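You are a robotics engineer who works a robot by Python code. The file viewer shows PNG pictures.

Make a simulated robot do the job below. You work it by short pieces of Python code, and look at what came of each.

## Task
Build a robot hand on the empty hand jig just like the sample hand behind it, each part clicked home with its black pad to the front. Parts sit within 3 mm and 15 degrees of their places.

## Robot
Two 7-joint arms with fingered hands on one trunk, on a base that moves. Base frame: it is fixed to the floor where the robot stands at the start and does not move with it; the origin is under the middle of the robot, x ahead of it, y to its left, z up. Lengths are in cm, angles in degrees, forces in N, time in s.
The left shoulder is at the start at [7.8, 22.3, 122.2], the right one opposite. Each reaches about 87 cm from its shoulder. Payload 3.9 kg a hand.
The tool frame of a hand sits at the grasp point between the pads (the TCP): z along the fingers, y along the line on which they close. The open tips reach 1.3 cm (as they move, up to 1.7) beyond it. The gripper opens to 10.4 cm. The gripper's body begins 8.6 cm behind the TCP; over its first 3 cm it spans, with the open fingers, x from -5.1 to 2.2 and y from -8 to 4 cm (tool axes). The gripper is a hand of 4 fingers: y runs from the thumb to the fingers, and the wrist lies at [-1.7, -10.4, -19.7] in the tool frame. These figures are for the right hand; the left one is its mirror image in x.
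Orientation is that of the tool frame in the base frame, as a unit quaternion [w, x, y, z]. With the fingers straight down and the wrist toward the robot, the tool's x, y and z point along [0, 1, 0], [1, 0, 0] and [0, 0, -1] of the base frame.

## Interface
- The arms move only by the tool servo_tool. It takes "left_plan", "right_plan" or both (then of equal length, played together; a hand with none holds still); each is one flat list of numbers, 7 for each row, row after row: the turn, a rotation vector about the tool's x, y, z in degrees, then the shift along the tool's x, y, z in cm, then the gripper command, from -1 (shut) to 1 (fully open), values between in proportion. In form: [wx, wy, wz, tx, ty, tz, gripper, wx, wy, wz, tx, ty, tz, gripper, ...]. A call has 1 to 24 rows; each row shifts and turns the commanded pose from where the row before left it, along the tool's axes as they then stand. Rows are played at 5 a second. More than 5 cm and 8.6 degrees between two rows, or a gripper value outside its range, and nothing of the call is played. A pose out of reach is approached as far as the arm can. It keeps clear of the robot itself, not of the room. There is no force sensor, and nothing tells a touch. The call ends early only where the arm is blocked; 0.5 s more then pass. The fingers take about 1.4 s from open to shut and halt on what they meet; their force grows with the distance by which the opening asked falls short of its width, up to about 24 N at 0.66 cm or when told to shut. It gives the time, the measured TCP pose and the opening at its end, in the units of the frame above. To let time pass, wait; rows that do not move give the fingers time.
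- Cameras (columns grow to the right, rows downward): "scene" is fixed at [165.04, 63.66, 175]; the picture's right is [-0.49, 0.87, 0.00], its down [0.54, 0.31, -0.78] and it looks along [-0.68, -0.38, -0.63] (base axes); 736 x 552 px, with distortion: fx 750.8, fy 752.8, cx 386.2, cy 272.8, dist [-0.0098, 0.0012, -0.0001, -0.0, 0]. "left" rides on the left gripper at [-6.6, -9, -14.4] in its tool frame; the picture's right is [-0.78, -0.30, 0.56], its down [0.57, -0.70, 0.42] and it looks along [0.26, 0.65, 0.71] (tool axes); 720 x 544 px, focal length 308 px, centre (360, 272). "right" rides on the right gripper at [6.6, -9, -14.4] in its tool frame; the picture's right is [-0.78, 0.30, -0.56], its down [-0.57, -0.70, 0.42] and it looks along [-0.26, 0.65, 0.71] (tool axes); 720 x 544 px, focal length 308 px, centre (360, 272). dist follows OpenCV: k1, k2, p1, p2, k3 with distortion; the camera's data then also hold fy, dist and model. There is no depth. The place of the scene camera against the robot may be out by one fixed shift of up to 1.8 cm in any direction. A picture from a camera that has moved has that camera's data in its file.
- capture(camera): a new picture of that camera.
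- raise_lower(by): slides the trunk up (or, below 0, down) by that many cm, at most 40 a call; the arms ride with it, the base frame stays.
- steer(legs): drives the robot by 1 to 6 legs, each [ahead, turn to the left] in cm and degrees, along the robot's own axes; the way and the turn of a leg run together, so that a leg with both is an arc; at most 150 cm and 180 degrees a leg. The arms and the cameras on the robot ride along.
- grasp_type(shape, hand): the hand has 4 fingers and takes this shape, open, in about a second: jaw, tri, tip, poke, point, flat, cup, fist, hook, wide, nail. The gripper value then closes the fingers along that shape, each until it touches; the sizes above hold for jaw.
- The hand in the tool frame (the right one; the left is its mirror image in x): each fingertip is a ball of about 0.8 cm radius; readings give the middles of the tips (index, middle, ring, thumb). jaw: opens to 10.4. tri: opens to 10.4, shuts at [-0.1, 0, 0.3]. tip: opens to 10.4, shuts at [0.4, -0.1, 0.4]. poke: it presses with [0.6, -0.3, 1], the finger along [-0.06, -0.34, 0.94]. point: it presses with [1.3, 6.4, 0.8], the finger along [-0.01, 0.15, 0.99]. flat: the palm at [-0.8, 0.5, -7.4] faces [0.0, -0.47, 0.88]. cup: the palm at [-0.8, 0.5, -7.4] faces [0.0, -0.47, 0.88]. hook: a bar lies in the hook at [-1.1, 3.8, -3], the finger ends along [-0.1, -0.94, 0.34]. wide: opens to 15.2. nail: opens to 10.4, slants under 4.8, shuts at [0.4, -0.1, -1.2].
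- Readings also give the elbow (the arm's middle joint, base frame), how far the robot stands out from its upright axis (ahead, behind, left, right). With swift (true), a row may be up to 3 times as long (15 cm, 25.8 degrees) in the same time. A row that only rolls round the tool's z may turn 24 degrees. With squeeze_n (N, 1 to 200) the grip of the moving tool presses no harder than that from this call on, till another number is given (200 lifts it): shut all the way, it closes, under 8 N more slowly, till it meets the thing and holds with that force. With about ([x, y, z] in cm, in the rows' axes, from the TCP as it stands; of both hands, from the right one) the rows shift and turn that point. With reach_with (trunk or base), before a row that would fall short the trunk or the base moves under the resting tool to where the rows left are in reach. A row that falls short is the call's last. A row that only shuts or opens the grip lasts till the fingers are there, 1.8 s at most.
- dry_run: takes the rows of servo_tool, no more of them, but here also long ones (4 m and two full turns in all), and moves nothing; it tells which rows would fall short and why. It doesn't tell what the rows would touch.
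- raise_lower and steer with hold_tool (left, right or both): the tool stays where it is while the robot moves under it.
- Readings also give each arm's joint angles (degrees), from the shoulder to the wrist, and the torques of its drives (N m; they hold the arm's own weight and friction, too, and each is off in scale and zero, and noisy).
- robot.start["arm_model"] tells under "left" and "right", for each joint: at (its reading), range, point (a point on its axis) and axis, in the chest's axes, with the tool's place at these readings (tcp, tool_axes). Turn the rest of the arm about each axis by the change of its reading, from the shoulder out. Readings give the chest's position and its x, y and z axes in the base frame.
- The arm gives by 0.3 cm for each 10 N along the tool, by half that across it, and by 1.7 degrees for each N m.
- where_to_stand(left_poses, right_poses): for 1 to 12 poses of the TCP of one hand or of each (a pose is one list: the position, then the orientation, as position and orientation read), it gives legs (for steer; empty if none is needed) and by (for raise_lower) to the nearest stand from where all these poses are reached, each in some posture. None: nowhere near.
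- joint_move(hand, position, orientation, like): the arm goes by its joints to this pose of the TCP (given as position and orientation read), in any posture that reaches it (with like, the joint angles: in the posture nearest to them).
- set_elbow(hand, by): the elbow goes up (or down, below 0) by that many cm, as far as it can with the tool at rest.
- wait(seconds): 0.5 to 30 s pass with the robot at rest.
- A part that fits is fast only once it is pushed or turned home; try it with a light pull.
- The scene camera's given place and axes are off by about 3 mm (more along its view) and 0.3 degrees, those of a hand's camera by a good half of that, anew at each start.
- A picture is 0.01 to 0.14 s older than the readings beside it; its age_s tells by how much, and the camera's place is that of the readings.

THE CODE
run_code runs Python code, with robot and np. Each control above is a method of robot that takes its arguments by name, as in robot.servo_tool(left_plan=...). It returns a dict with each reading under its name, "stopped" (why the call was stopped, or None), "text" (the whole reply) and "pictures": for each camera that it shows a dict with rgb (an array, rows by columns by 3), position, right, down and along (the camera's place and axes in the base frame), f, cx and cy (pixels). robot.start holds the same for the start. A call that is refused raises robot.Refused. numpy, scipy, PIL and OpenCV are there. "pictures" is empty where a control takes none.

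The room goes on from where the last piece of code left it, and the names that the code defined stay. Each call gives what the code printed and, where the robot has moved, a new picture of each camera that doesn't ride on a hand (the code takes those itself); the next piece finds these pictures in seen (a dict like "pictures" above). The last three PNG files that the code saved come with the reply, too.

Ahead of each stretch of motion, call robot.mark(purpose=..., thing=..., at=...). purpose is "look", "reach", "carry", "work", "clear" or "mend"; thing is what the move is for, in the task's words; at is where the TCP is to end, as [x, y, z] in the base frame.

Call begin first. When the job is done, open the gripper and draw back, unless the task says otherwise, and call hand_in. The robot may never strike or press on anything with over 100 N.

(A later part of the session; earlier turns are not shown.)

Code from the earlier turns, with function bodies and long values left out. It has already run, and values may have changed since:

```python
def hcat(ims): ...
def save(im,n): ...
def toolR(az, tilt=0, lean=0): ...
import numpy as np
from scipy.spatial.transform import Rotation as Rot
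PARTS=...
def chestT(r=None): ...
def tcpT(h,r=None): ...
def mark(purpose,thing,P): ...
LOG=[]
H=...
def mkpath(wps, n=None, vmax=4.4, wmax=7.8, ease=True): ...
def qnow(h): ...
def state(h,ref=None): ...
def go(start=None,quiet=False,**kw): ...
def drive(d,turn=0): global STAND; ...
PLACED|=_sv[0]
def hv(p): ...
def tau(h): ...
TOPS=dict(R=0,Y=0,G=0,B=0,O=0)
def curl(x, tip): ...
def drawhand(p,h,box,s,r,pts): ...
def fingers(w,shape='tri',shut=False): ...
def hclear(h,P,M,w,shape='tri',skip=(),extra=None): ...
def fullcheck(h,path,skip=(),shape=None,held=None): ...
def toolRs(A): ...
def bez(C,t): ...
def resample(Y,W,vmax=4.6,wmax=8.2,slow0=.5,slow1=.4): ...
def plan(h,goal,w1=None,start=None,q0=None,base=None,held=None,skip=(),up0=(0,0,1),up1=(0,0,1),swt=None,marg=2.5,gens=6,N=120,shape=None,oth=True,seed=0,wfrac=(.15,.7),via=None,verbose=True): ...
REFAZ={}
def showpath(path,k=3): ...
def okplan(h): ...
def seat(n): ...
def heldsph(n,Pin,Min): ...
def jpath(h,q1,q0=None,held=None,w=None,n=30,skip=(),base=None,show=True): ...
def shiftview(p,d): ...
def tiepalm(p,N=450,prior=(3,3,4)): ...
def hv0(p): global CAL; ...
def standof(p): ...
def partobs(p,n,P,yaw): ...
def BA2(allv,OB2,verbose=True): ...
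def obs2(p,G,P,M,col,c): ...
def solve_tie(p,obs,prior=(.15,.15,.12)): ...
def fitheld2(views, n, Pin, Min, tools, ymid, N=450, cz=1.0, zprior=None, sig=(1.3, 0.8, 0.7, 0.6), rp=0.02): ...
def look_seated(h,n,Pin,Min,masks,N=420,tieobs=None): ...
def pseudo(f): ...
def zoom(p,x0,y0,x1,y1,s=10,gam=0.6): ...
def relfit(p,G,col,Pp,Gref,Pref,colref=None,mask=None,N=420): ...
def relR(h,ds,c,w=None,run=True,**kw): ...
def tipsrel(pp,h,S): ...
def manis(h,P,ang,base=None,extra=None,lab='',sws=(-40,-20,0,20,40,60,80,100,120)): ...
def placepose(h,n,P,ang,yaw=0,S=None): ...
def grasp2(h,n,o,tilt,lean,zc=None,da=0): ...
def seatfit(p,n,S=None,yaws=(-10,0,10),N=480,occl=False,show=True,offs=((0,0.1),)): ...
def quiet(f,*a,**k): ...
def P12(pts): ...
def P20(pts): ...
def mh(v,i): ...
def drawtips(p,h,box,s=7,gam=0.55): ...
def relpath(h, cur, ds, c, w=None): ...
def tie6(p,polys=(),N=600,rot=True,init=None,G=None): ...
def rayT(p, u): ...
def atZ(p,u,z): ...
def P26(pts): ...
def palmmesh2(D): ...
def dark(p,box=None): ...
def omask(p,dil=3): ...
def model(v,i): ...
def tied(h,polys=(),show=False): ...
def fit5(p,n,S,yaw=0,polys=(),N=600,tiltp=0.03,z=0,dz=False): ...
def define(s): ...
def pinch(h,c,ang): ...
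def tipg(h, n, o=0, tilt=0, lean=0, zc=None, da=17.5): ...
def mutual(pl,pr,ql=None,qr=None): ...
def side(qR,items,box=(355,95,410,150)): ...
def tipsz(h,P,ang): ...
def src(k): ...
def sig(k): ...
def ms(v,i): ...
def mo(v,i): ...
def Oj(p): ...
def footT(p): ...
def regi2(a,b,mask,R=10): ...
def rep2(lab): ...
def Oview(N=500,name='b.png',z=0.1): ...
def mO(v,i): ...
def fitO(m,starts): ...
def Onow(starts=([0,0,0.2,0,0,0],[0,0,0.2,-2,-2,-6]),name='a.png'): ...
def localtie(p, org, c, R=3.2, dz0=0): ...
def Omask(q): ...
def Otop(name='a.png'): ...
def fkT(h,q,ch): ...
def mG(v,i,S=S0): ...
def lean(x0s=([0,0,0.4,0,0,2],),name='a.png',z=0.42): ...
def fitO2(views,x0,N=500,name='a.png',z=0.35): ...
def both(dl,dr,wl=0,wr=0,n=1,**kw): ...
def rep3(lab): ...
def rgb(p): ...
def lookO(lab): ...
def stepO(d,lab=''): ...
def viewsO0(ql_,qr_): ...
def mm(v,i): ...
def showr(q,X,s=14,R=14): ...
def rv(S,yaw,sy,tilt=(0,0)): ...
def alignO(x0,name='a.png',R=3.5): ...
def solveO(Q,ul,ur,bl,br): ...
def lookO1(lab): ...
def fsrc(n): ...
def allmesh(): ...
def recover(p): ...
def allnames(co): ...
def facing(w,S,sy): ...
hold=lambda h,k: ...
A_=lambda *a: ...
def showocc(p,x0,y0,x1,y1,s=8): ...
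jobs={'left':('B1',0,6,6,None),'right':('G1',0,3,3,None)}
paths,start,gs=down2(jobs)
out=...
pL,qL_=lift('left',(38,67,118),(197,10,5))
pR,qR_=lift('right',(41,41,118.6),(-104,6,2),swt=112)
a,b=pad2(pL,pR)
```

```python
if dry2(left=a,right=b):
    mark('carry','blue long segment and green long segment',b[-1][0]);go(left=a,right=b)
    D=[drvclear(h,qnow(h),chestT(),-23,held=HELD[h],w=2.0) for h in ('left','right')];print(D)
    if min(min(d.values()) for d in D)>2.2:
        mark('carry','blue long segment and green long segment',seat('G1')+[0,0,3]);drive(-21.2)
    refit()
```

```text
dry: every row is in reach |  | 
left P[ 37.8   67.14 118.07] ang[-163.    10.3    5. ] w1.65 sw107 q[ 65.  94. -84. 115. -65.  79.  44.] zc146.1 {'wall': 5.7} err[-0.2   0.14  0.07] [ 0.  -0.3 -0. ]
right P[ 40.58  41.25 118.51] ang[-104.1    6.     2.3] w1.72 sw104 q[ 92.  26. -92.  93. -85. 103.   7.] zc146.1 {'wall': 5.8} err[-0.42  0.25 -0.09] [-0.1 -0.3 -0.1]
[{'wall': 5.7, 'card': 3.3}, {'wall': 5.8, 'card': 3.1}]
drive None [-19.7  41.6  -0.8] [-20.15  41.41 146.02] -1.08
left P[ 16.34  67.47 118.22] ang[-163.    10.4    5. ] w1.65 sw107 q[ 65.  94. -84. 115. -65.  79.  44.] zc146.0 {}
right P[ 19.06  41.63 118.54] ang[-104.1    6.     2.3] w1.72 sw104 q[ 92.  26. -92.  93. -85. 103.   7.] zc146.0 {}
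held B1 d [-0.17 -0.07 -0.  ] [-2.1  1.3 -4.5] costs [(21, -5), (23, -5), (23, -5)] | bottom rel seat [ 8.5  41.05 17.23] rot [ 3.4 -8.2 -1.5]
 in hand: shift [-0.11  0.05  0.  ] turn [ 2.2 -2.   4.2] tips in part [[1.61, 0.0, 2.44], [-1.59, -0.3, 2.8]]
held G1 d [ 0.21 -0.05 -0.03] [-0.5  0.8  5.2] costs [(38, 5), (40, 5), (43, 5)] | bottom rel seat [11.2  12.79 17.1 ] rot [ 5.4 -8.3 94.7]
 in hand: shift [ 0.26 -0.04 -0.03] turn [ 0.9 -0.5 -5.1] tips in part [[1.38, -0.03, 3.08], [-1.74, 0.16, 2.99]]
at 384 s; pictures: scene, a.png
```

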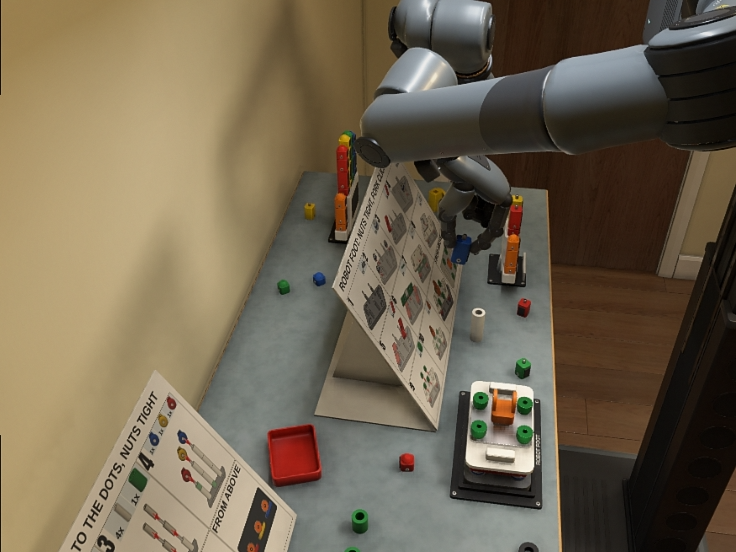

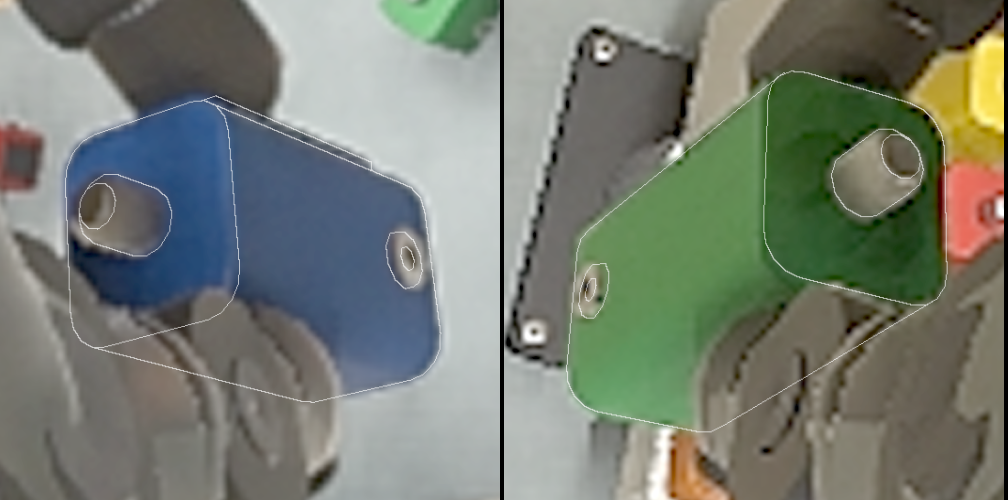

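```python
REFAZ['right']=-150;REFAZ['left']=197
pR=carryplan('right',hover=1.7,azref=-199,oth=False,swt=95)
qsR=simcheck('right',qnow('right'),pR,chestT(),(*tcpT('right'),2.),skip=('G1',),held=HELD['right']);print(rowclr('right',pR))
gO=(pR[-1][0]-[0,0,1.7],pR[-1][1]);S=seat('G1');mk_l=ownmask('left',HELD['left'])
W=waitpose('left',[S+[1.1,0,0.3],S+[1.1,0,1.5],S+[1.1,0,-0.6]],gO,qsR[-1],np.arange(2,24,2),np.arange(34,56,2),np.arange(96,112,2),(197,180,215),tls=((0,0),(-8,0),(0,-12),(0,12)),near=(np.array([8.3,27,104]),197),top=8,mask=mk_l)
```

```text
plan right 14 rows cost 17.8 {'err': 0.01, 'arm': 4.3, 'hand': 0.0, 'handmin': 0.59, 'comfort': 12.0, 'sw': 96.0, 'len': 23.0} [ 60.  54. -96. 100. -70.  70.  64.]
   from [-104.    6.    2.] to [-199.   -3.    3.]
(18,41,117|-114,5,2) > (17,39,115|-130,4,2) > (16,36,113|-145,2,3) > (14,33,111|-160,0,3) > (12,31,108|-175,-1,4) > (10,29,105|170,-2,3) > (8,30,103|161,-3,3)
 right 14 rows err 0.01 comfort 12.0 end [ 60.  54. -97. 100. -70.  70.  64.] sw 96.0 arm {'built': 4.3} hand {'built': 0.94} held {'built': 0.6}
[18.6, 17.5, 16.0, 14.5, 12.9, 11.3, 9.5, 7.8, 6.2, 4.7, 3.5, 2.5, 1.5, 0.9]
(array([ 4., 44., 96.]), (197, 0, 12), np.float64(6.1), 4.6, array([ 10.,  56., 109.]), np.float64(10.1))
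(array([ 4., 44., 98.]), (197, -8, 0), np.float64(3.8), 4.7, array([ 12.,  54., 111.]), np.float64(9.9))
(array([ 2., 44., 98.]), (197, -8, 0), np.float64(4.3), 5.6, array([ 10.,  54., 111.]), np.float64(10.0))
(array([ 6., 44., 98.]), (180, 0, 12), np.float64(5.2), 4.6, array([ 15.,  54., 111.]), np.float64(9.9))
(array([ 8., 44., 98.]), (180, 0, 12), np.float64(5.0), 4.5, array([ 17.,  54., 111.]), np.float64(9.8))
(array([ 4., 44., 98.]), (197, 0, 0), np.float64(3.7), 4.9, array([ 11.,  53., 112.]), np.float64(9.6))
(array([ 6., 46., 98.]), (180, -8, 0), np.float64(5.2), 5.5, array([ 17.,  53., 111.]), np.float64(9.9))
(array([  4.,  42., 100.]), (197, 0, 12), np.float64(3.7), 4.0, array([ 10.,  54., 113.]), np.float64(9.4))
at 384 s; pictures: none, as the robot has not moved
```

```python
sL=state('left',197);pL=mkpath([(sL[0],sL[1],0),(A_(9,50,109),A_(198,1,2),0)],n=len(pR))
simcheck('left',qnow('left'),pL,chestT(),(*tcpT('left'),2.),skip=('B1',),held=HELD['left']);d=mutual(pL,pR)
if d.min()>4 and dry2(left=pL,right=pR):
    mark('carry',label('G1'),gO[0]);go(left=pL,right=pR)
    cur=measure('right')
```

```text
left 14 rows err 0.0 comfort 27.0 end [ 62.  60. -91. 111. -71.  68.  71.] sw 94.0 arm {} hand {} held {}
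arms apart: min 8.5 at row 3 end 9.7
dry: every row is in reach |  | 
left P[  9.26  50.03 108.94] ang[-162.3    0.8    2.1] w1.65 sw94 q[ 61.  60. -90. 111. -71.  68.  70.] zc146.0 {} err[ 0.26  0.03 -0.06] [-0.2  0.1 -0.3]
right P[  8.74  29.66 103.04] ang[161.7  -3.2   3. ] w1.72 sw99 q[ 62.  53. -99.  99. -68.  68.  63.] zc146.0 {'built': 4.4} err[ 0.29 -0.02 -0.07] [0.  0.4 0.1]
tie [ 0.12 -0.02  0.  ] [-0.  -0.1  0.1] sd [0.08 0.06 0.15] {'jbl': [-0.0, -0.0], 'jbr': [-0.1, 0.1], 'G0': [0.3, -0.2], 'B0': [-0.2, 0.2], 'palm': [0.2, -0.2]} tool [  8.9   29.61 103.01]
held G1 d [-0.04  0.03  0.01] [ 6.7  4.  -1.8] costs [(41, -2), (44, -3), (47, 2)] | bottom rel seat [ 0.68 -0.32  1.62] rot [-5.7 -4.7  2.6]
 in hand: shift [ 0.16 -0.31 -0.03] turn [5.8 5.  2.3] tips in part [[1.35, -0.03, 3.2], [-1.75, 0.26, 2.83]]
at 388 s; pictures: scene, a.png
```

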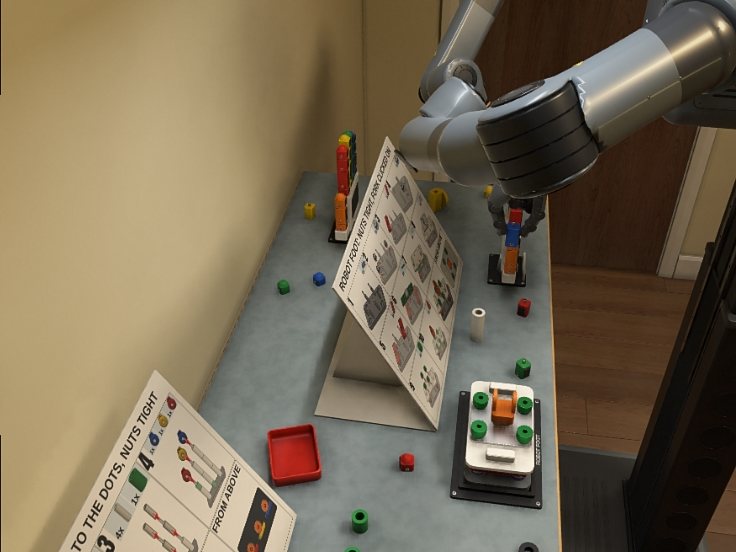

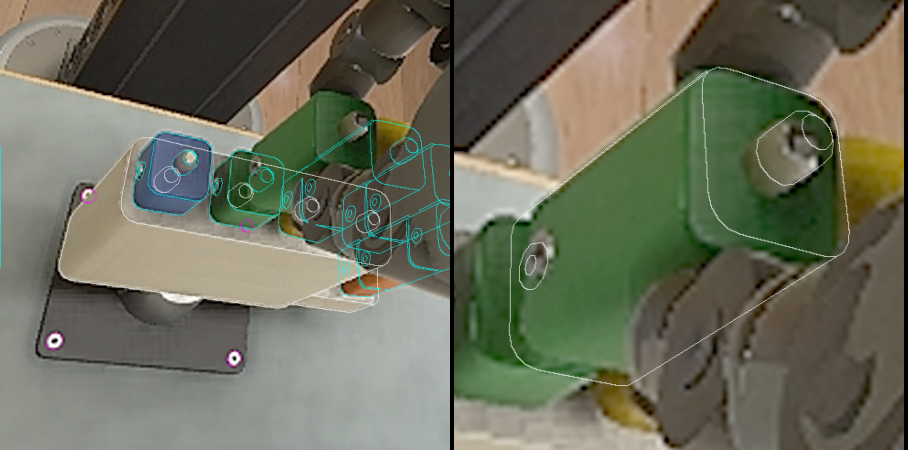

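```python
define('''
REFPIC={}
def refit(hs=('left','right'),name='a.png',pri=(2,2,8,0.03,0.03,0.01)):
    ts=[]
    for h in hs:
        if h not in HELD: continue
        n,Pin,Min=HELD[h];q=hv(cap(h));a_,b_,t=fitH(h,n,[hmask(h,q,n[0])],Pin,Min,q['tool'],pri=pri,sig=(3,2,1.3,0.8,0.7));inhand(h,n,a_,b_,Pin,Min);HELD[h]=(n,a_,b_);ts+=t;REFPIC[h]=(q,a_,b_)
    save(hcat(ts),name)
def track(h,p=None,use=(0,1,2)):
    # carry the in-hand pose on from the free-air picture, by the shift of the rivet, the stud and the near top corner
    n=HELD[h][0];q0,a0,b0=REFPIC[h];p=p or hv(cap(h));P,M=q0['tool'];c=P+M@a0;Mp=M@b0;v=Mp.T@(camT(q0)-c);sy=np.sign(v[1]);sx=np.sign(v[0])
    top=H[n]+(0.3 if n[1]!='3' else 0.45);Xs=np.array([[0,sy*0.99,0.6],[0,0,top],[-sx*0.1,sy*0.9,H[n]-0.05]]);rs=[0.36,0.42,0.4];q0=bare(q0);d=[]
    for i in use: d.append(regi2(q0,p,patch(q0,c+Mp@Xs[i],rs[i]),R=4))
    d=np.array(d);Xs=Xs[list(use)];u0=projT(q0,c+Xs@Mp.T);zc=np.array([0,0,max(1.0,H[n]-1.0)]);w=np.array([0.3,0.5,0.8])[list(use)]
    def pose(x): Mr=Mp@Rot.from_rotvec(x[3:],degrees=True).as_matrix();return c+Mp@zc+Mp@x[:3]-Mr@zc,Mr
    def f(x): b,Mr=pose(x);return np.r_[((projT(q0,b+Xs@Mr.T)-u0-d)/w[:,None]).ravel(),x[:3]/[0.1,0.1,0.05],x[3:]/[3,2,4]]
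    s=least_squares(f,np.zeros(6),loss='soft_l1');b,Mr=pose(s.x);HELD[h]=(n,M.T@(b-P),M.T@Mr)
    print('track',n,d.round(1).tolist(),'->',s.x[:3].round(2),s.x[3:].round(1),'foot moved',(Mp.T@(b-c)).round(2))
def locate(h,use=(0,1,2),z=None,name='a.png',lab=''):
    # tie the hand's camera to the build, and say where the held part's foot is
    p=hv(cap(h));track(h,p,use) if use else None;n,Pin,Min=HELD[h];q=tieall(h,p=p,held=HELD[h],N=520,skip=n[0]);settie(h,q,p);P,M=q['tool'];c=P+M@Pin;S=seat(n)
    print(lab,'foot',(c-S).round(2),'rot',Rot.from_matrix(M@Min@Rz(180).T).as_rotvec(degrees=True).round(1));par=parent(n)
    ts=[q['tile'],ov2(bare(q),mesh(H[n],n[1]=='3'),c,M@Min,N=520,pad=20,gam=0.6,extra=[(mesh(H[par]),BUILT[par][0],Rz(180+BUILT[par][1]),(0,255,255))])]
    v=addocc(hmask(h,q,n[0]),nearer(q,n,c),1);QT[h]=v
    if z is not None:
        try: crescent(h,v,(c-S)[2] if z is True else z);ts.append(TILES.pop())
        except Exception as e: print('no crescent',e)
    save(hcat(ts),name);return P,M
''')
n,a_,b_=HELD['right'];a_=a_-np.array([0.16,-0.31,-0.03]);b_=b_@Rot.from_rotvec([5.8,5.,2.3],degrees=True).as_matrix().T;HELD['right']=(n,a_,b_)
for h in ('left','right'):
    raw=[p for p in LOG if p['cam']==h and abs(p['read']['t']-384)<0.7][-1];REFPIC[h]=(hv(dict(raw)),*HELD[h][1:]);print(raw['read']['t'])
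cur=locate('right')
```

```text
384.2
384.2
track G1 [[1.3, 0.4], [0.7, -0.2], [9.9, 14.0]] -> [ 0.03 -0.07  0.01] [-0.4 -1.   4.6] foot moved [ 0.08 -0.09  0.01]
tie [ 0.11 -0.02 -0.01] [-0.  -0.1  0.1] sd [0.08 0.06 0.15] {'jbl': [-0.0, -0.0], 'jbr': [-0.1, 0.1], 'B0': [-0.1, 0.1], 'palm': [0.2, -0.2]} tool [  8.89  29.61 103.  ]
 foot [0.34 0.02 1.59] rot [0.5 1.3 4.9]
at 388 s; pictures: a.png
```

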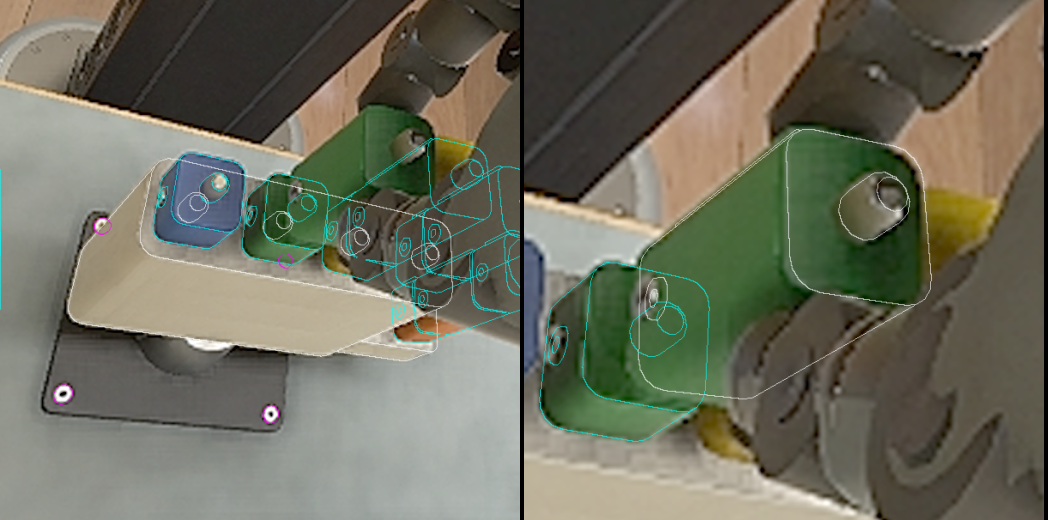

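```python
cur=locate('right',use=(0,1),name='b.png')
pR=overpath('right',cur,z=0.9,yaw=0);go(start={'right':cur},right=pR,quiet=True)
cur=locate('right',use=(0,1),z=True);dx,Qs=rivcheck('right',cur,cams=('right',),qs={'right':QT['right']})
```

```text
track G1 [[1.3, 0.4], [0.7, -0.2]] -> [ 0.01 -0.06  0.01] [-0.8  0.3  0.2] foot moved [-0.   -0.1   0.01]
tie [ 0.1  -0.01 -0.04] [-0.1 -0.1  0. ] sd [0.08 0.06 0.15] {'jbl': [-0.1, 0.0], 'jbr': [-0.0, 0.1], 'B0': [-0.1, 0.1], 'palm': [0.2, -0.2]} tool [  8.88  29.62 102.96]
 foot [0.42 0.04 1.56] rot [ 0.8 -0.   0.5]
track G1 [[1.4, 0.4], [0.6, -0.2]] -> [ 0.01 -0.06  0.01] [-1.   0.2  0.2] foot moved [-0.   -0.11  0.01]
tie [ 0.12  0.07 -0.03] [-0. -0. -0.] sd [0.08 0.06 0.15] {'jbl': [-0.0, 0.0], 'jbr': [0.0, -0.0], 'B0': [0.0, 0.0]} tool [  8.39  29.69 102.22]
 foot [-0.07  0.07  0.82] rot [ 0.2 -0.1  0.1]
 foot at z 0.8216090444413169 is off [-0.06  0.19] | part edge [0.04 0.06] 3.3 20 parent edge [ 0.03 -0.06] 3.1 24 per cm of z [ 0.43 -0.47]
  right parent [ 2.9 -1.6] 8 part [ 1.5 -1.9] -8
  rivets say: foot [-0.07  0.07  0.82] change [0. 0. 0.] sd [0.2 0.2 0.2] res []
at 389 s; pictures: scene, a.png, b.png
```

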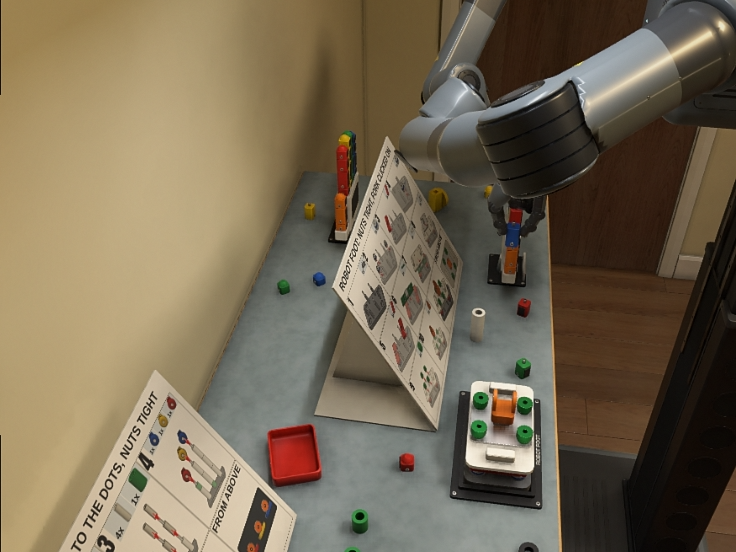

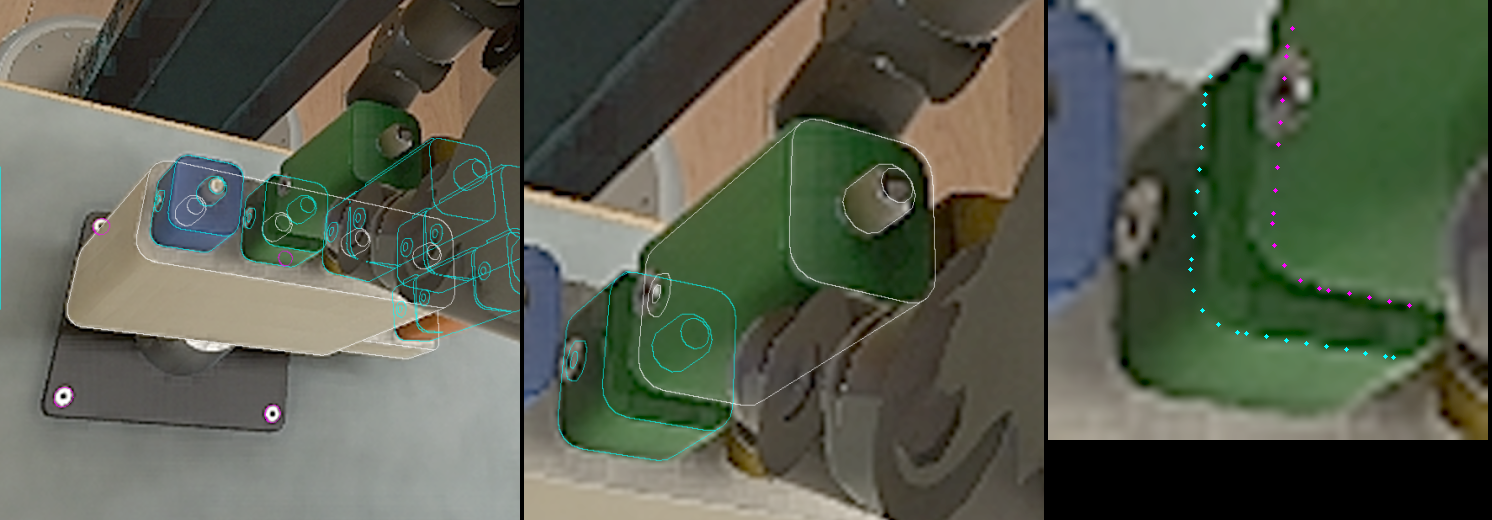

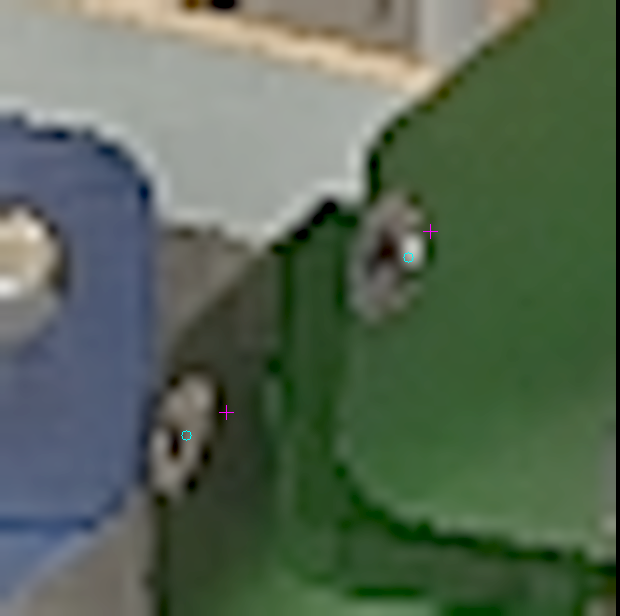

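```python
define('''
def enter(h,foot,zend=0.38):
    # from just over the stud: centre and go part of the way down, so that a landing on the rim stays light
    n=HELD[h][0];T0[h]=tau(h);PZ[h]=tcpT(h)[0];TILES.clear();d=-np.array(foot,float);d[2]+=zend;mark('carry',label(n),PZ[h]-foot)
    rel(h,[(d[0]*0.8,d[1]*0.8,d[2]*0.15),(d[0],d[1],d[2]*0.45),(d[0],d[1],d[2]*0.75),(d[0],d[1],d[2])]);seam(h,n,'enter');return force(h,T0[h])
''')
F=enter('right',(-0.08,0.01,0.82));t=TILES[-1];cur=locate('right',use=(0,1),z=True)
```

```text
enter F [ 0.5 -0.5 -0.7] tcp [ 0.05 -0.06 -0.39] w 1.69 [0.04, -1.74, 0.26]
track G1 [[1.4, -0.2], [1.3, -0.8]] -> [ 0.05 -0.08  0.02] [-0.2  0.4 -0. ] foot moved [ 0.03 -0.09  0.02]
tie [ 0.22  0.04 -0.05] [-0.1 -0.1  0. ] sd [0.07 0.06 0.15] {'jbl': [-0.1, -0.0], 'jbr': [-0.1, 0.1], 'B0': [-0.1, 0.1], 'palm': [0.3, -0.2]} tool [  8.52  29.62 101.89]
 foot [ 0.03 -0.03  0.5 ] rot [-0.7 -0.2 -0. ]
 foot at z 0.4998517087966263 is off [ 0.05 -0.06] | part edge [0.04 0.01] 3.8 20 parent edge [0.02 0.04] 3.5 22 per cm of z [ 0.43 -0.46]
at 390 s; pictures: scene, a.png
```

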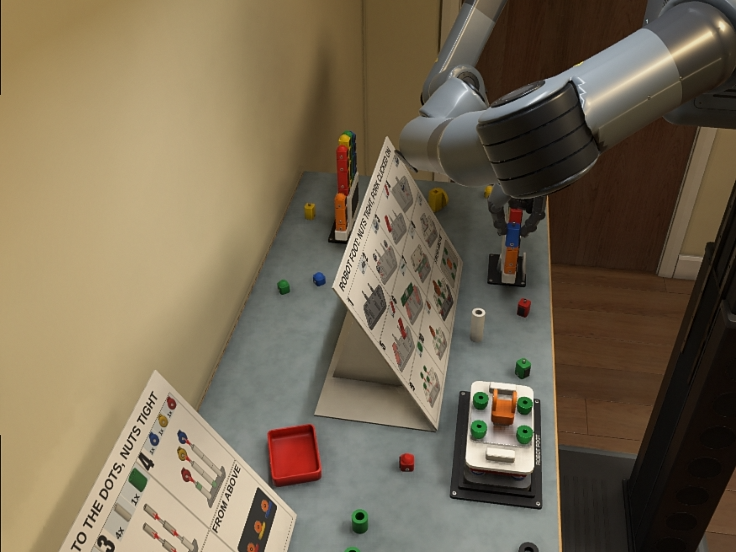

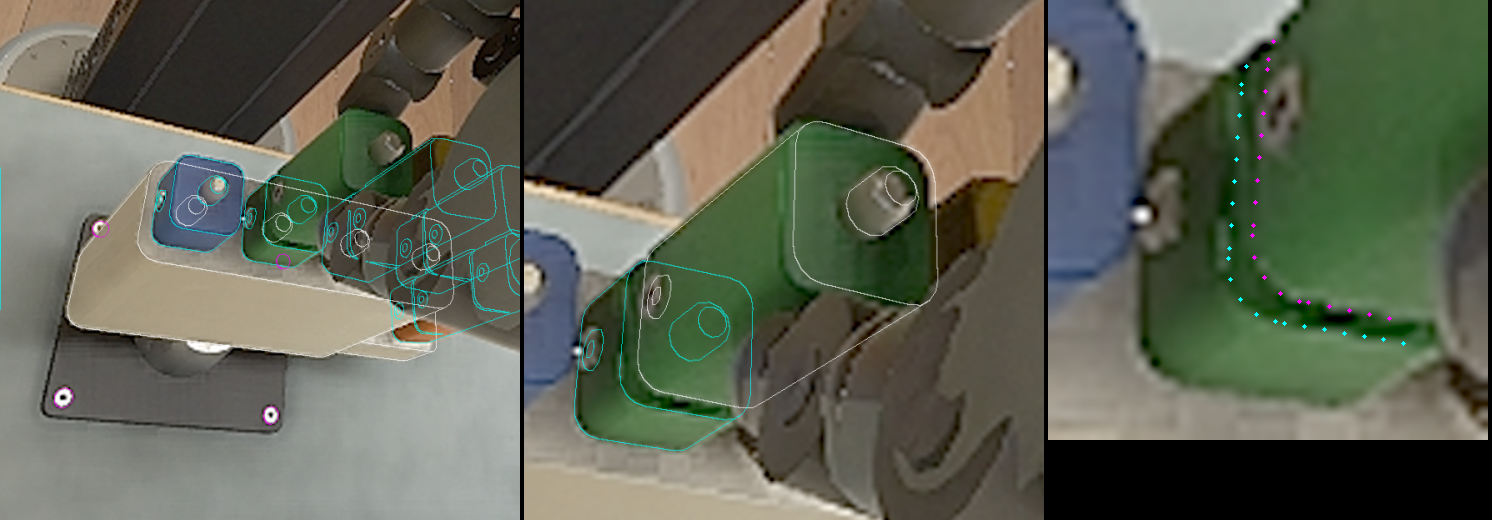

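```python
TILES.clear();F=home('right',0.38,k=20);qa_=tied('right');save(hcat(TILES),'a.png')
```

```text
press F [ 0.5 -0.9 -3. ] tcp [ 0.09  0.03 -1.07] w 1.72 [0.04, -1.74, 0.26]
more F [ 0.8 -0.6 -7.3] tcp [ 0.17  0.1  -1.07] w 1.72 [-0.01, -1.59, 0.18]
more F [ -0.7   0.5 -11.7] tcp [ 0.15  0.14 -1.1 ] w 1.8 [-0.01, -1.59, 0.18]
at 392 s; pictures: scene, a.png
```

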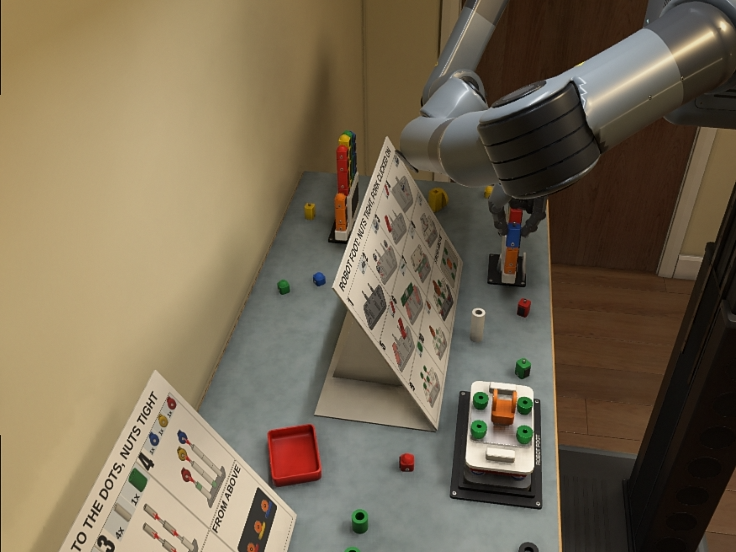

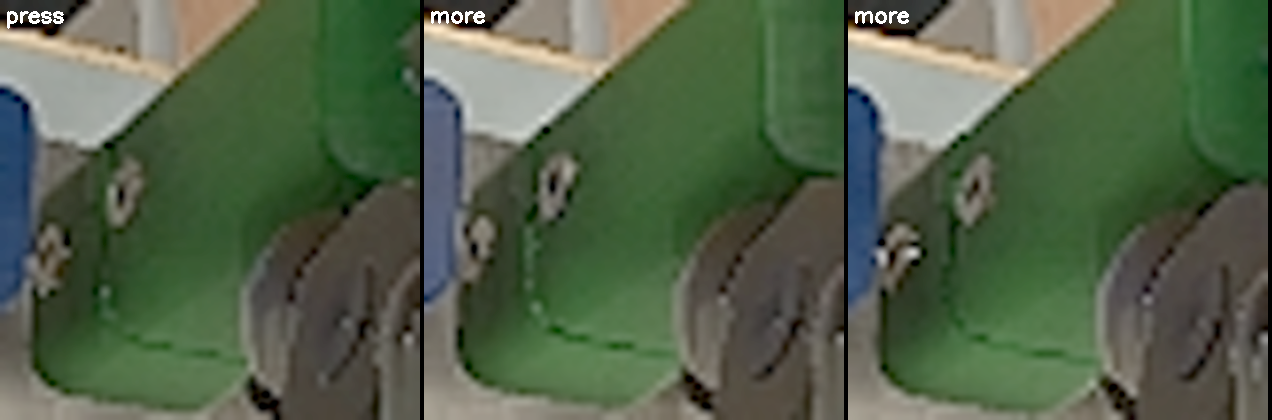

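```python
letgo('right',1.);qb_=tied('right');S=BUILT['G1'][0]
refs=[BUILT['B0'][0]+[0,0,2.2],BUILT['B0'][0]+[0.9,-0.9,1.6]]
print('rivet',studdz(bare(qa_),bare(qb_),S+[0,-1,0.6],refs,r=0.45),'stud',studdz(bare(qa_),bare(qb_),S+[0,0,4.3],refs,r=0.5))
save(hcat(TILES[-2:]),'b.png')
v,t=stackfit('G',cams=('right',),hand='right',z=0.0,N=600)
```

```text
open F [ 0.2 -0.   0.3] tcp [ 0.2   0.02 -1.31] w 3.36 [0.05, -2.55, 0.27]
rivet (0.02, -0.01) stud (0.0, -0.01)
finger G foot [-0.   -0.04 -0.11] lean [-2.1 -1.5] yaw 0.5 top off [-0.07  0.06 -0.11] cost 50
at 394 s; pictures: scene, b.png, a.png
```

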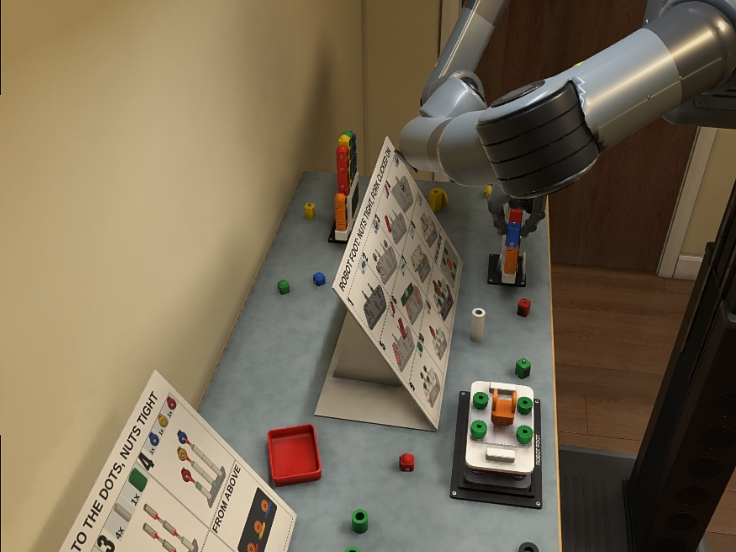

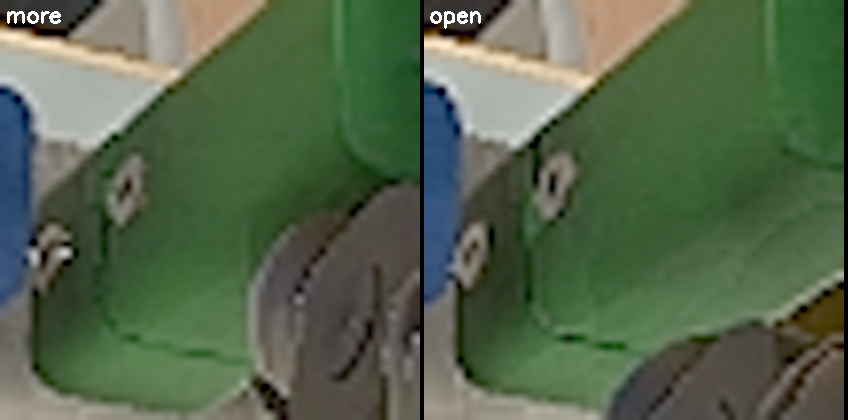

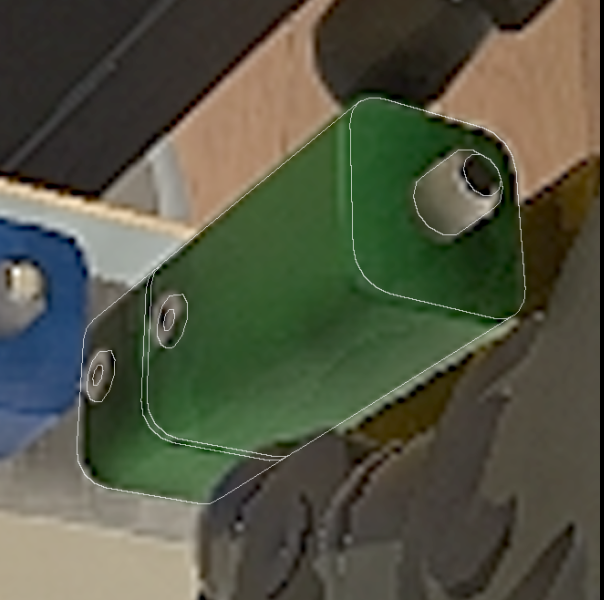

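```python
BUILT['G1']=(BUILT['G1'][0],0.5);NEAR={}
for n,h in (('B2','right'),('Y3','right'),('R2','left'),('G2','left'),('R3','left')):
    NEAR[n,h]=tsearch(n,h,chestT(),opts=(0,180),tilts=(-10,-5,0),leans=(-12,0,12),ns=50,top=4)
print(qnow('right').round(0),qnow('left').round(0))
```

```text
B2 r o180+ t0 l0 az119 sw100 arm 3.2tu hand 1.8tu cf22 [  49.   30. -110.   24.  -23.   67.   35.]
B2 r o180- t0 l-12 az119 sw79 arm 3.0tu hand 2.5tu cf46 [  33.   36.  -51.   53.  103.  -69. -126.]
Y3 r o0- t0 l0 az-109 sw48 arm 4.8bu hand 6.5tu cf20 [ -7.  35. -39.  92.   2. -95. 146.]
Y3 r o0+ t0 l0 az-109 sw121 arm 5.3ta hand 6.5tu cf39 [  47.   56. -102.   83. -125.   72.  -13.]
Y3 r o180- t0 l0 az71 sw134 arm 4.6tu hand 3.7tu cf22 [  24.   74.  -76.   86.  142.  -29. -108.]
Y3 r o180+ t0 l0 az71 sw142 arm 4.6tu hand 3.7tu cf37 [  36.   73. -110.   82.   18.   28.   21.]
R2 l o180- t-10 l12 az265 sw72 arm 1.0bu hand 0.9bu cf39 [ 18.  48. -89. 105.  42.  -8. -33.]
R2 l o180+ t-10 l12 az265 sw112 arm 1.0bu hand 0.9bu cf31 [  52.   41. -116.  106.  127.   13.  -91.]
G2 l o0- t0 l0 az149 sw91 arm 4.6tu hand 2.7fo cf39 [  47.   39. -106.  103.   75.  -76. -128.]
G2 l o0+ t0 l0 az149 sw70 arm 4.6tu hand 2.7fo cf25 [  29.   38.  -78.   83. -119.   90.   26.]
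G2 l o180+ t0 l0 az329 sw39 arm 3.4fo hand 2.9fo cf24 [ -37.   33.  -20.  104. -140.   23.  148.]
G2 l o180- t0 l0 az329 sw81 arm 3.4fo hand 2.9fo cf40 [ -7.  61. -72. 104. -47. -27.  91.]
R3 l o0- t0 l0 az27 sw119 arm 2.7fo hand 2.8fo cf34 [ 26.  69. -96.  91. -15. -43. 138.]
R3 l o180+ t0 l12 az207 sw-70 arm 2.9ca hand 2.2ca cf17 [ 47.   8. 110.  43. 109.  98. -31.]
R3 l o0+ t0 l-12 az27 sw61 arm 2.7fo hand 2.8fo cf18 [ -18.   37.   -4.   83. -146.   30. -152.]
R3 l o180- t0 l12 az207 sw85 arm 2.9ca hand 2.2ca cf10 [  31.   40.  -49.   44.   93.  -90. -162.]
[  60.   51. -100.   97.  -69.   67.   63.] [ 61.  60. -90. 111. -71.  68.  70.]
at 394 s; pictures: none, as the robot has not moved
```

```python
NEAR['B2','right']=tsearch('B2','right',chestT(),opts=(0,180),tilts=(-16,-10,-5,0,6),leans=(-24,-12,0,12,24),ns=50,top=4)
for t,l in ((-5,0),(-5,15),(-5,-15),(5,0)):
    P,ang=tipg('right','B2',0,t,l);print(t,l,{k:round(v,1) for k,v in hclear('right',P,toolR(*ang),3.2,'tip',skip=('B2',)).items() if v<4})
# placing options with the next layers in mind
sv=(dict(BUILT),dict(TOPS))
BUILT['B1']=(seat('B1'),0.);TOPS['B']+=H['B1']
placeopts('B2','right',tl=((-5,0),(-5,-12),(-5,12)));
BUILT.clear();BUILT.update(sv[0]);TOPS.update(sv[1])
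print({k:(np.round(v[:2],1).tolist(),round(float(v[2]))) for k,v in PARTS.items() if k not in PLACED})
```

```text
B2 r o180+ t0 l0 az119 sw117 arm 3.2tu hand 1.8tu cf20 [  54.   30. -127.   29.   -5.   64.   32.]
B2 r o180- t0 l-12 az119 sw70 arm 3.0tu hand 2.5tu cf43 [  30.   34.  -44.   54.   96.  -72. -125.]
B2 r o0- t6 l0 az-61 sw83 arm 0.9ca hand 0.9tu cf36 [ 37.  41. -88.  83.  24. -73. 136.]
B2 r o0+ t6 l0 az-61 sw134 arm 0.9ca hand 0.9tu cf25 [  69.   32. -122.   68. -120.   54.  -42.]
-5 0 {'table': 0.2, 'card': -0.5, 'tubes': 1.3}
-5 15 {'table': 0.3, 'card': 0.6, 'tubes': 0.3}
-5 -15 {'table': 0.1, 'card': -1.3, 'strut': 2.2, 'tubes': 0.7}
5 0 {'table': 0.2, 'card': 0.8, 'tubes': 1.0}
B2 r o0- t-5 l0 az161 sw 56..144 best 129 arm 4.0 hand 0.5bu cf25 [  88.   51. -121.  119.  129.  -50. -112.]
B2 r o0+ t-5 l0 az161 sw 52..132 best 85 arm 4.0 hand 0.5bu cf34 [ 42.  57. -77. 100. -79.  81.  62.]
B2 r o0- t-5 l-12 az161 sw 50..146 best 126 arm 3.9 hand 0.4bu cf26 [  81.   59. -116.  118.  132.  -51. -127.]
B2 r o0+ t-5 l-12 az161 sw 52..131 best 78 arm 3.9 hand 0.4bu cf31 [ 28.  58. -62.  99. -79.  84.  50.]
B2 r o0- t-5 l12 az161 sw 57..142 best 124 arm 4.0 hand 0.5bu cf26 [  86.   46. -117.  118.  120.  -56.  -94.]
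B2 r o0+ t-5 l12 az161 sw 57..126 best 88 arm 4.0 hand 0.5bu cf32 [ 51.  52. -85.  98. -81.  83.  74.]
B2 r o180- t-5 l0 az341 sw -21..41 best -21 arm 3.7 hand 0.5bu cf14 [-49.  17. -42. 130. -52. -55.  63.]
B2 r o180+ t-5 l0 az341 sw 117..146 best 131 arm 3.7 hand 0.5bu cf11 [  94.   18. -135.  133. -147.   87.   -6.]
B2 r o180- t-5 l-12 az341 sw -30..42 best -16 arm 3.4 hand 0.5bu cf19 [-38.  24. -51. 125. -59. -72.  69.]
B2 r o180+ t-5 l-12 az341 sw 92..138 best 115 arm 3.4 hand 0.5bu cf16 [  88.   19. -128.  128. -140.   96.  -22.]
B2 r o180- t-5 l12 az341 sw -21..39 best -13 arm 3.9 hand 0.5bu cf10 [-54.  15. -37. 134. -36. -46.  56.]
{'R2': ([5.3, 42.3], 66), 'Y2': ([49.9, 18.0], 262), 'G2': ([5.4, 57.4], 130), 'B2': ([28.2, 18.0], -42), 'R3': ([21.7, 78.4], 8), 'Y3': ([12.8, 4.4], -90), 'G3': ([49.4, 42.5], -50), 'B3': ([43.3, 39.1], -46)}
at 394 s; pictures: none, as the robot has not moved
```

```python
REFAZ['right']=161
g=tipg('right','B2',180,-2,0);g=(g[0],np.r_[g[1][0]-360*round((g[1][0]-119)/360),g[1][1:]]);print(g)
pR=leave('right',3.0,(g[0]+[0,0,4.5],g[1]),3.4,oth=True,skip=('B2',),swt=100);showpath(pR,1)
simcheck('right',qnow('right'),list(pR)+[(g[0],toolR(*g[1]),3.1)],chestT(),(*tcpT('right'),3.4),skip=('B2',));print(rowclr('right',pR)[:6])
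if dry2(right=pR):
    mark('reach',label('B2'),g[0]);go(right=pR)
    jobs={'right':('B2',180,-2,0,None)};paths,start,gs=down2(jobs);p,v,ts=see('right','B2');save(hcat(ts),'a.png')
```

```text
(array([28.55, 18.24, 86.55]), array([119.21,  -1.89,   0.65]))
plan right 8 rows cost 11.1 {'err': 0.01, 'arm': 3.2, 'hand': 0.01, 'handmin': 0.92, 'comfort': 36.0, 'sw': 98.0, 'len': 28.0} [ 48.  39. -91.  38. -43.  69.  44.]
(8,30,102|161,-3,4) > (8,30,104|161,-3,4) > (10,28,104|160,-3,4) > (12,26,103|156,-2,3) > (16,24,101|149,-1,2) > (19,23,99|141,-1,1) > (22,21,97|133,-1,0) > (26,20,95|126,-1,0) > (28,19,93|121,-2,1) > (29,18,91|119,-2,1)
 right 11 rows err 0.03 comfort 4.0 end [ 45.  21. -94.   6. -37.  77.  33.] sw 33.0 arm {'table': 3.2, 'card': 3.4, 'sample': 4.2, 'tubes': 3.5, 'built': 3.2} hand {'table': 0.29, 'tubes': 1.84, 'built': 0.21} held 
[0.2, 0.6, 1.0, 1.1, 2.5, 4.8]
dry: every row is in reach | 
right P[28.5  17.79 90.81] ang[118.8  -2.    0.6] w3.4 sw98 q[ 48.  40. -90.  38. -44.  70.  44.] zc146.0 {'sample': 4.6, 'tubes': 5.2} err[-0.05 -0.45 -0.24] [ 0.1 -0.  -0.4]
B2 [ 28.24  17.95 -42.31   2.22] dev 0.0 21.0
 right 4 rows err 0.01 comfort 5.0 end [ 45.  21. -93.   7. -38.  77.  33.] sw 39.0 arm {'table': 3.2, 'sample': 4.2, 'tubes': 3.5} hand {'table': 0.29, 'tubes': 1.86} held 
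B2 [ 28.24  17.95 -42.36   2.22] dev 0.0 21.5
at 396 s; pictures: scene, a.png
```

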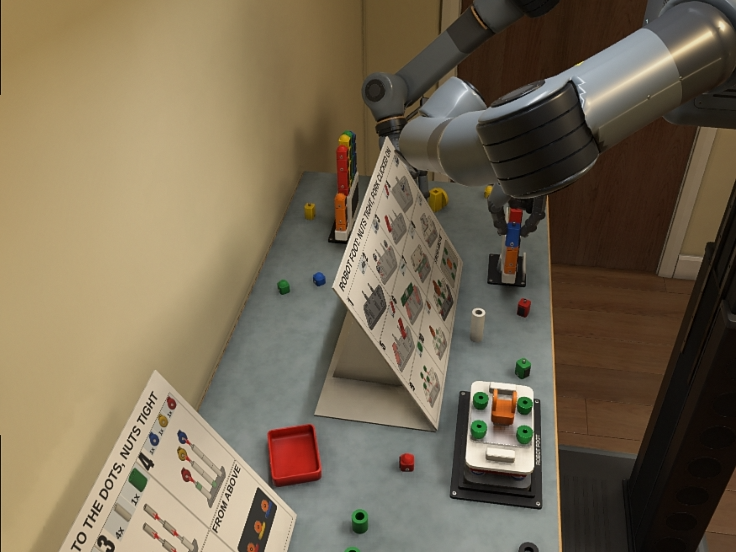

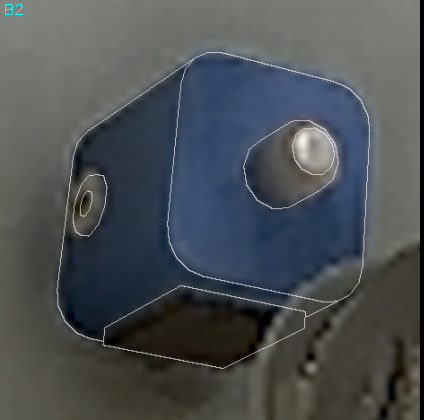

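```python
jobs={'right':('B2',180,0,-8,1.45)};paths,start,gs=down2(jobs)
if dry2(**paths):
    r=go(start=start,**paths);out=check2(jobs)
```

```text
B2 [ 28.24  17.95 -42.43   2.22] dev 0.0 22.3
 right 4 rows err 0.01 comfort 29.0 end [ 42.  35. -87.  31. -40.  66.  32.] sw 91.0 arm {'table': 3.4, 'sample': 5.1, 'tubes': 3.3} hand {'table': 0.54, 'tubes': 2.31} held 
dry: every row is in reach | 
right P[28.51 18.22 86.96] ang[118.5  -2.6  -7.5] w3.18 sw91 q[ 42.  35. -86.  31. -40.  66.  32.] zc146.0 {'table': 3.5, 'sample': 5.9, 'tubes': 3.4} err[0.   0.06 0.13] [-0.   0.1  0.1]
B2 [ 28.23  17.98 -41.72   2.22] dev 0.0 30.1
right grip error in tool [ 0.12 -0.    0.14] T [-0.09 -0.04 -0.15] yaw 0.7
at 398 s; pictures: scene, a.png
```

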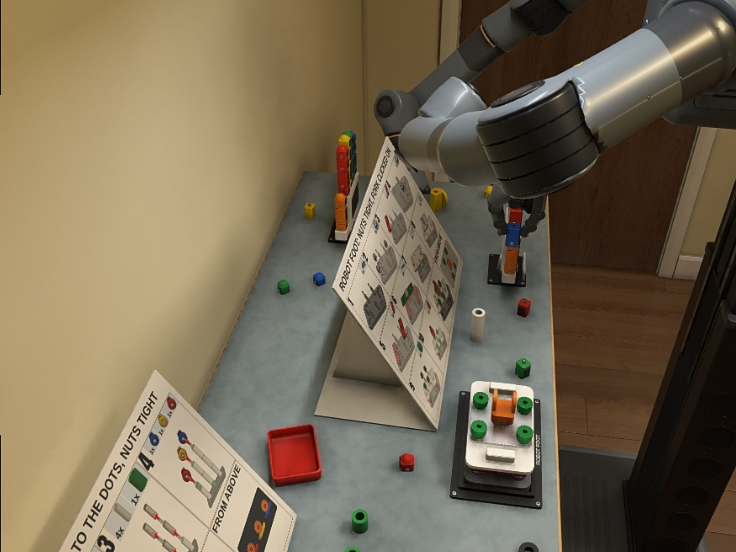

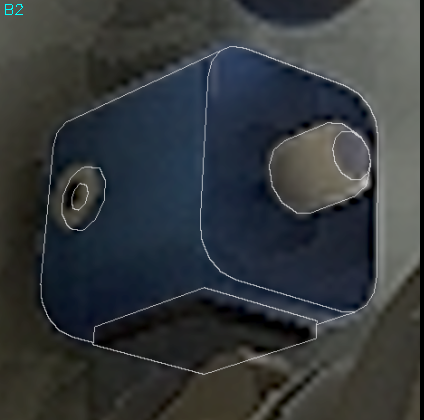

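```python
shut2(jobs,out,sq=18)
refit(('left',),name='b.png')
REFAZ['left']=198
pL=carryplan('left',hover=1.7,azref=199,oth=False,swt=95)
qsL=simcheck('left',qnow('left'),pL,chestT(),(*tcpT('left'),2.),skip=('B1',),held=HELD['left']);print(rowclr('left',pL))
S=seat('B1');mk_r=ownmask('right',HELD['right'])
W=waitpose('right',[S+[0,-1,0.6],S+[0,-1,1.6],S+[0,-0.95,-1.0]],(pL[-1][0]-[0,0,1.7],pL[-1][1]),qsL[-1],np.arange(2,22,2),np.arange(6,24,2),np.arange(92,106,2),(140,161,180,200),tls=((-3,-8),(-3,4),(-3,-20)),near=(np.array([12,20,102]),170),top=8,mask=mk_r)
```

```text
tips [0.78 1.38 0.41] [-0.19 -1.57  0.21] w 1.64
held B2 d [-0.05  0.21  0.  ] [ 2.9  2.1 -2.6] costs [(12, -3), (12, -3), (12, -3)] | bottom rel seat [ 19.87  -8.65 -13.04] rot [ -1.6   4.7 140.5]
 in hand: shift [ 0.    0.12 -0.01] turn [-3.  -2.4  2.3] tips in part [[-1.29, 0.15, 1.58], [1.82, -0.09, 1.63]]
held B1 d [-0.03  0.02 -0.02] [ 1.1  0.2 -1.3] costs [(21, -1), (21, -1), (21, -1)] | bottom rel seat [ 0.9  23.71  7.88] rot [ 3.4  0.8 -0.2]
 in hand: shift [-0.01 -0.02 -0.02] turn [-0.1  1.   1.4] tips in part [[1.58, -0.02, 2.45], [-1.56, -0.22, 2.74]]
plan left 8 rows cost 12.9 {'err': 0.01, 'arm': 3.4, 'hand': 0.0, 'handmin': 0.6, 'comfort': 33.0, 'sw': 80.0, 'len': 29.0} [ 64.  14. -92.  76. -71.  61.  79.]
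   from [198.   1.   2.] to [198.   1.   5.]
(9,44,110|-162,-0,1) > (10,35,109|-162,-1,2) > (10,27,106|-162,1,4) > (8,26,103|-162,1,5)
 left 8 rows err 0.01 comfort 34.0 end [ 64.  14. -92.  76. -72.  61.  79.] sw 80.0 arm {'built': 3.4} hand {'built': 0.86} held {'built': 0.6}
[14.0, 11.7, 8.2, 5.5, 3.8, 2.9, 2.3, 0.9]
(array([10., 18., 92.]), (200, -3, -20), np.float64(3.6), 5.2, array([ 23.,  11., 103.]), np.float64(14.3))
(array([ 8., 16., 92.]), (200, -3, -20), np.float64(4.9), 5.6, array([ 21.,   9., 103.]), np.float64(14.1))
(array([18., 22., 92.]), (140, -3, -20), np.float64(4.3), 4.1, array([ 18.,   7., 103.]), np.float64(14.1))
(array([ 4., 18., 92.]), (161, -3, -20), np.float64(4.1), 5.6, array([ 10.,   4., 103.]), np.float64(13.9))
(array([ 2., 18., 92.]), (161, -3, -20), np.float64(4.8), 5.6, array([  8.,   4., 103.]), np.float64(13.9))
(array([ 4., 16., 92.]), (180, -3, -20), np.float64(5.3), 5.6, array([ 14.,   5., 103.]), np.float64(13.8))
(array([18., 22., 92.]), (140, -3, -8), np.float64(4.4), 4.2, array([ 20.,   9., 105.]), np.float64(13.9))
(array([ 2., 20., 92.]), (140, -3, -20), np.float64(4.1), 4.9, array([  2.,   5., 103.]), np.float64(13.9))
at 399 s; pictures: scene, a.png, b.png
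```

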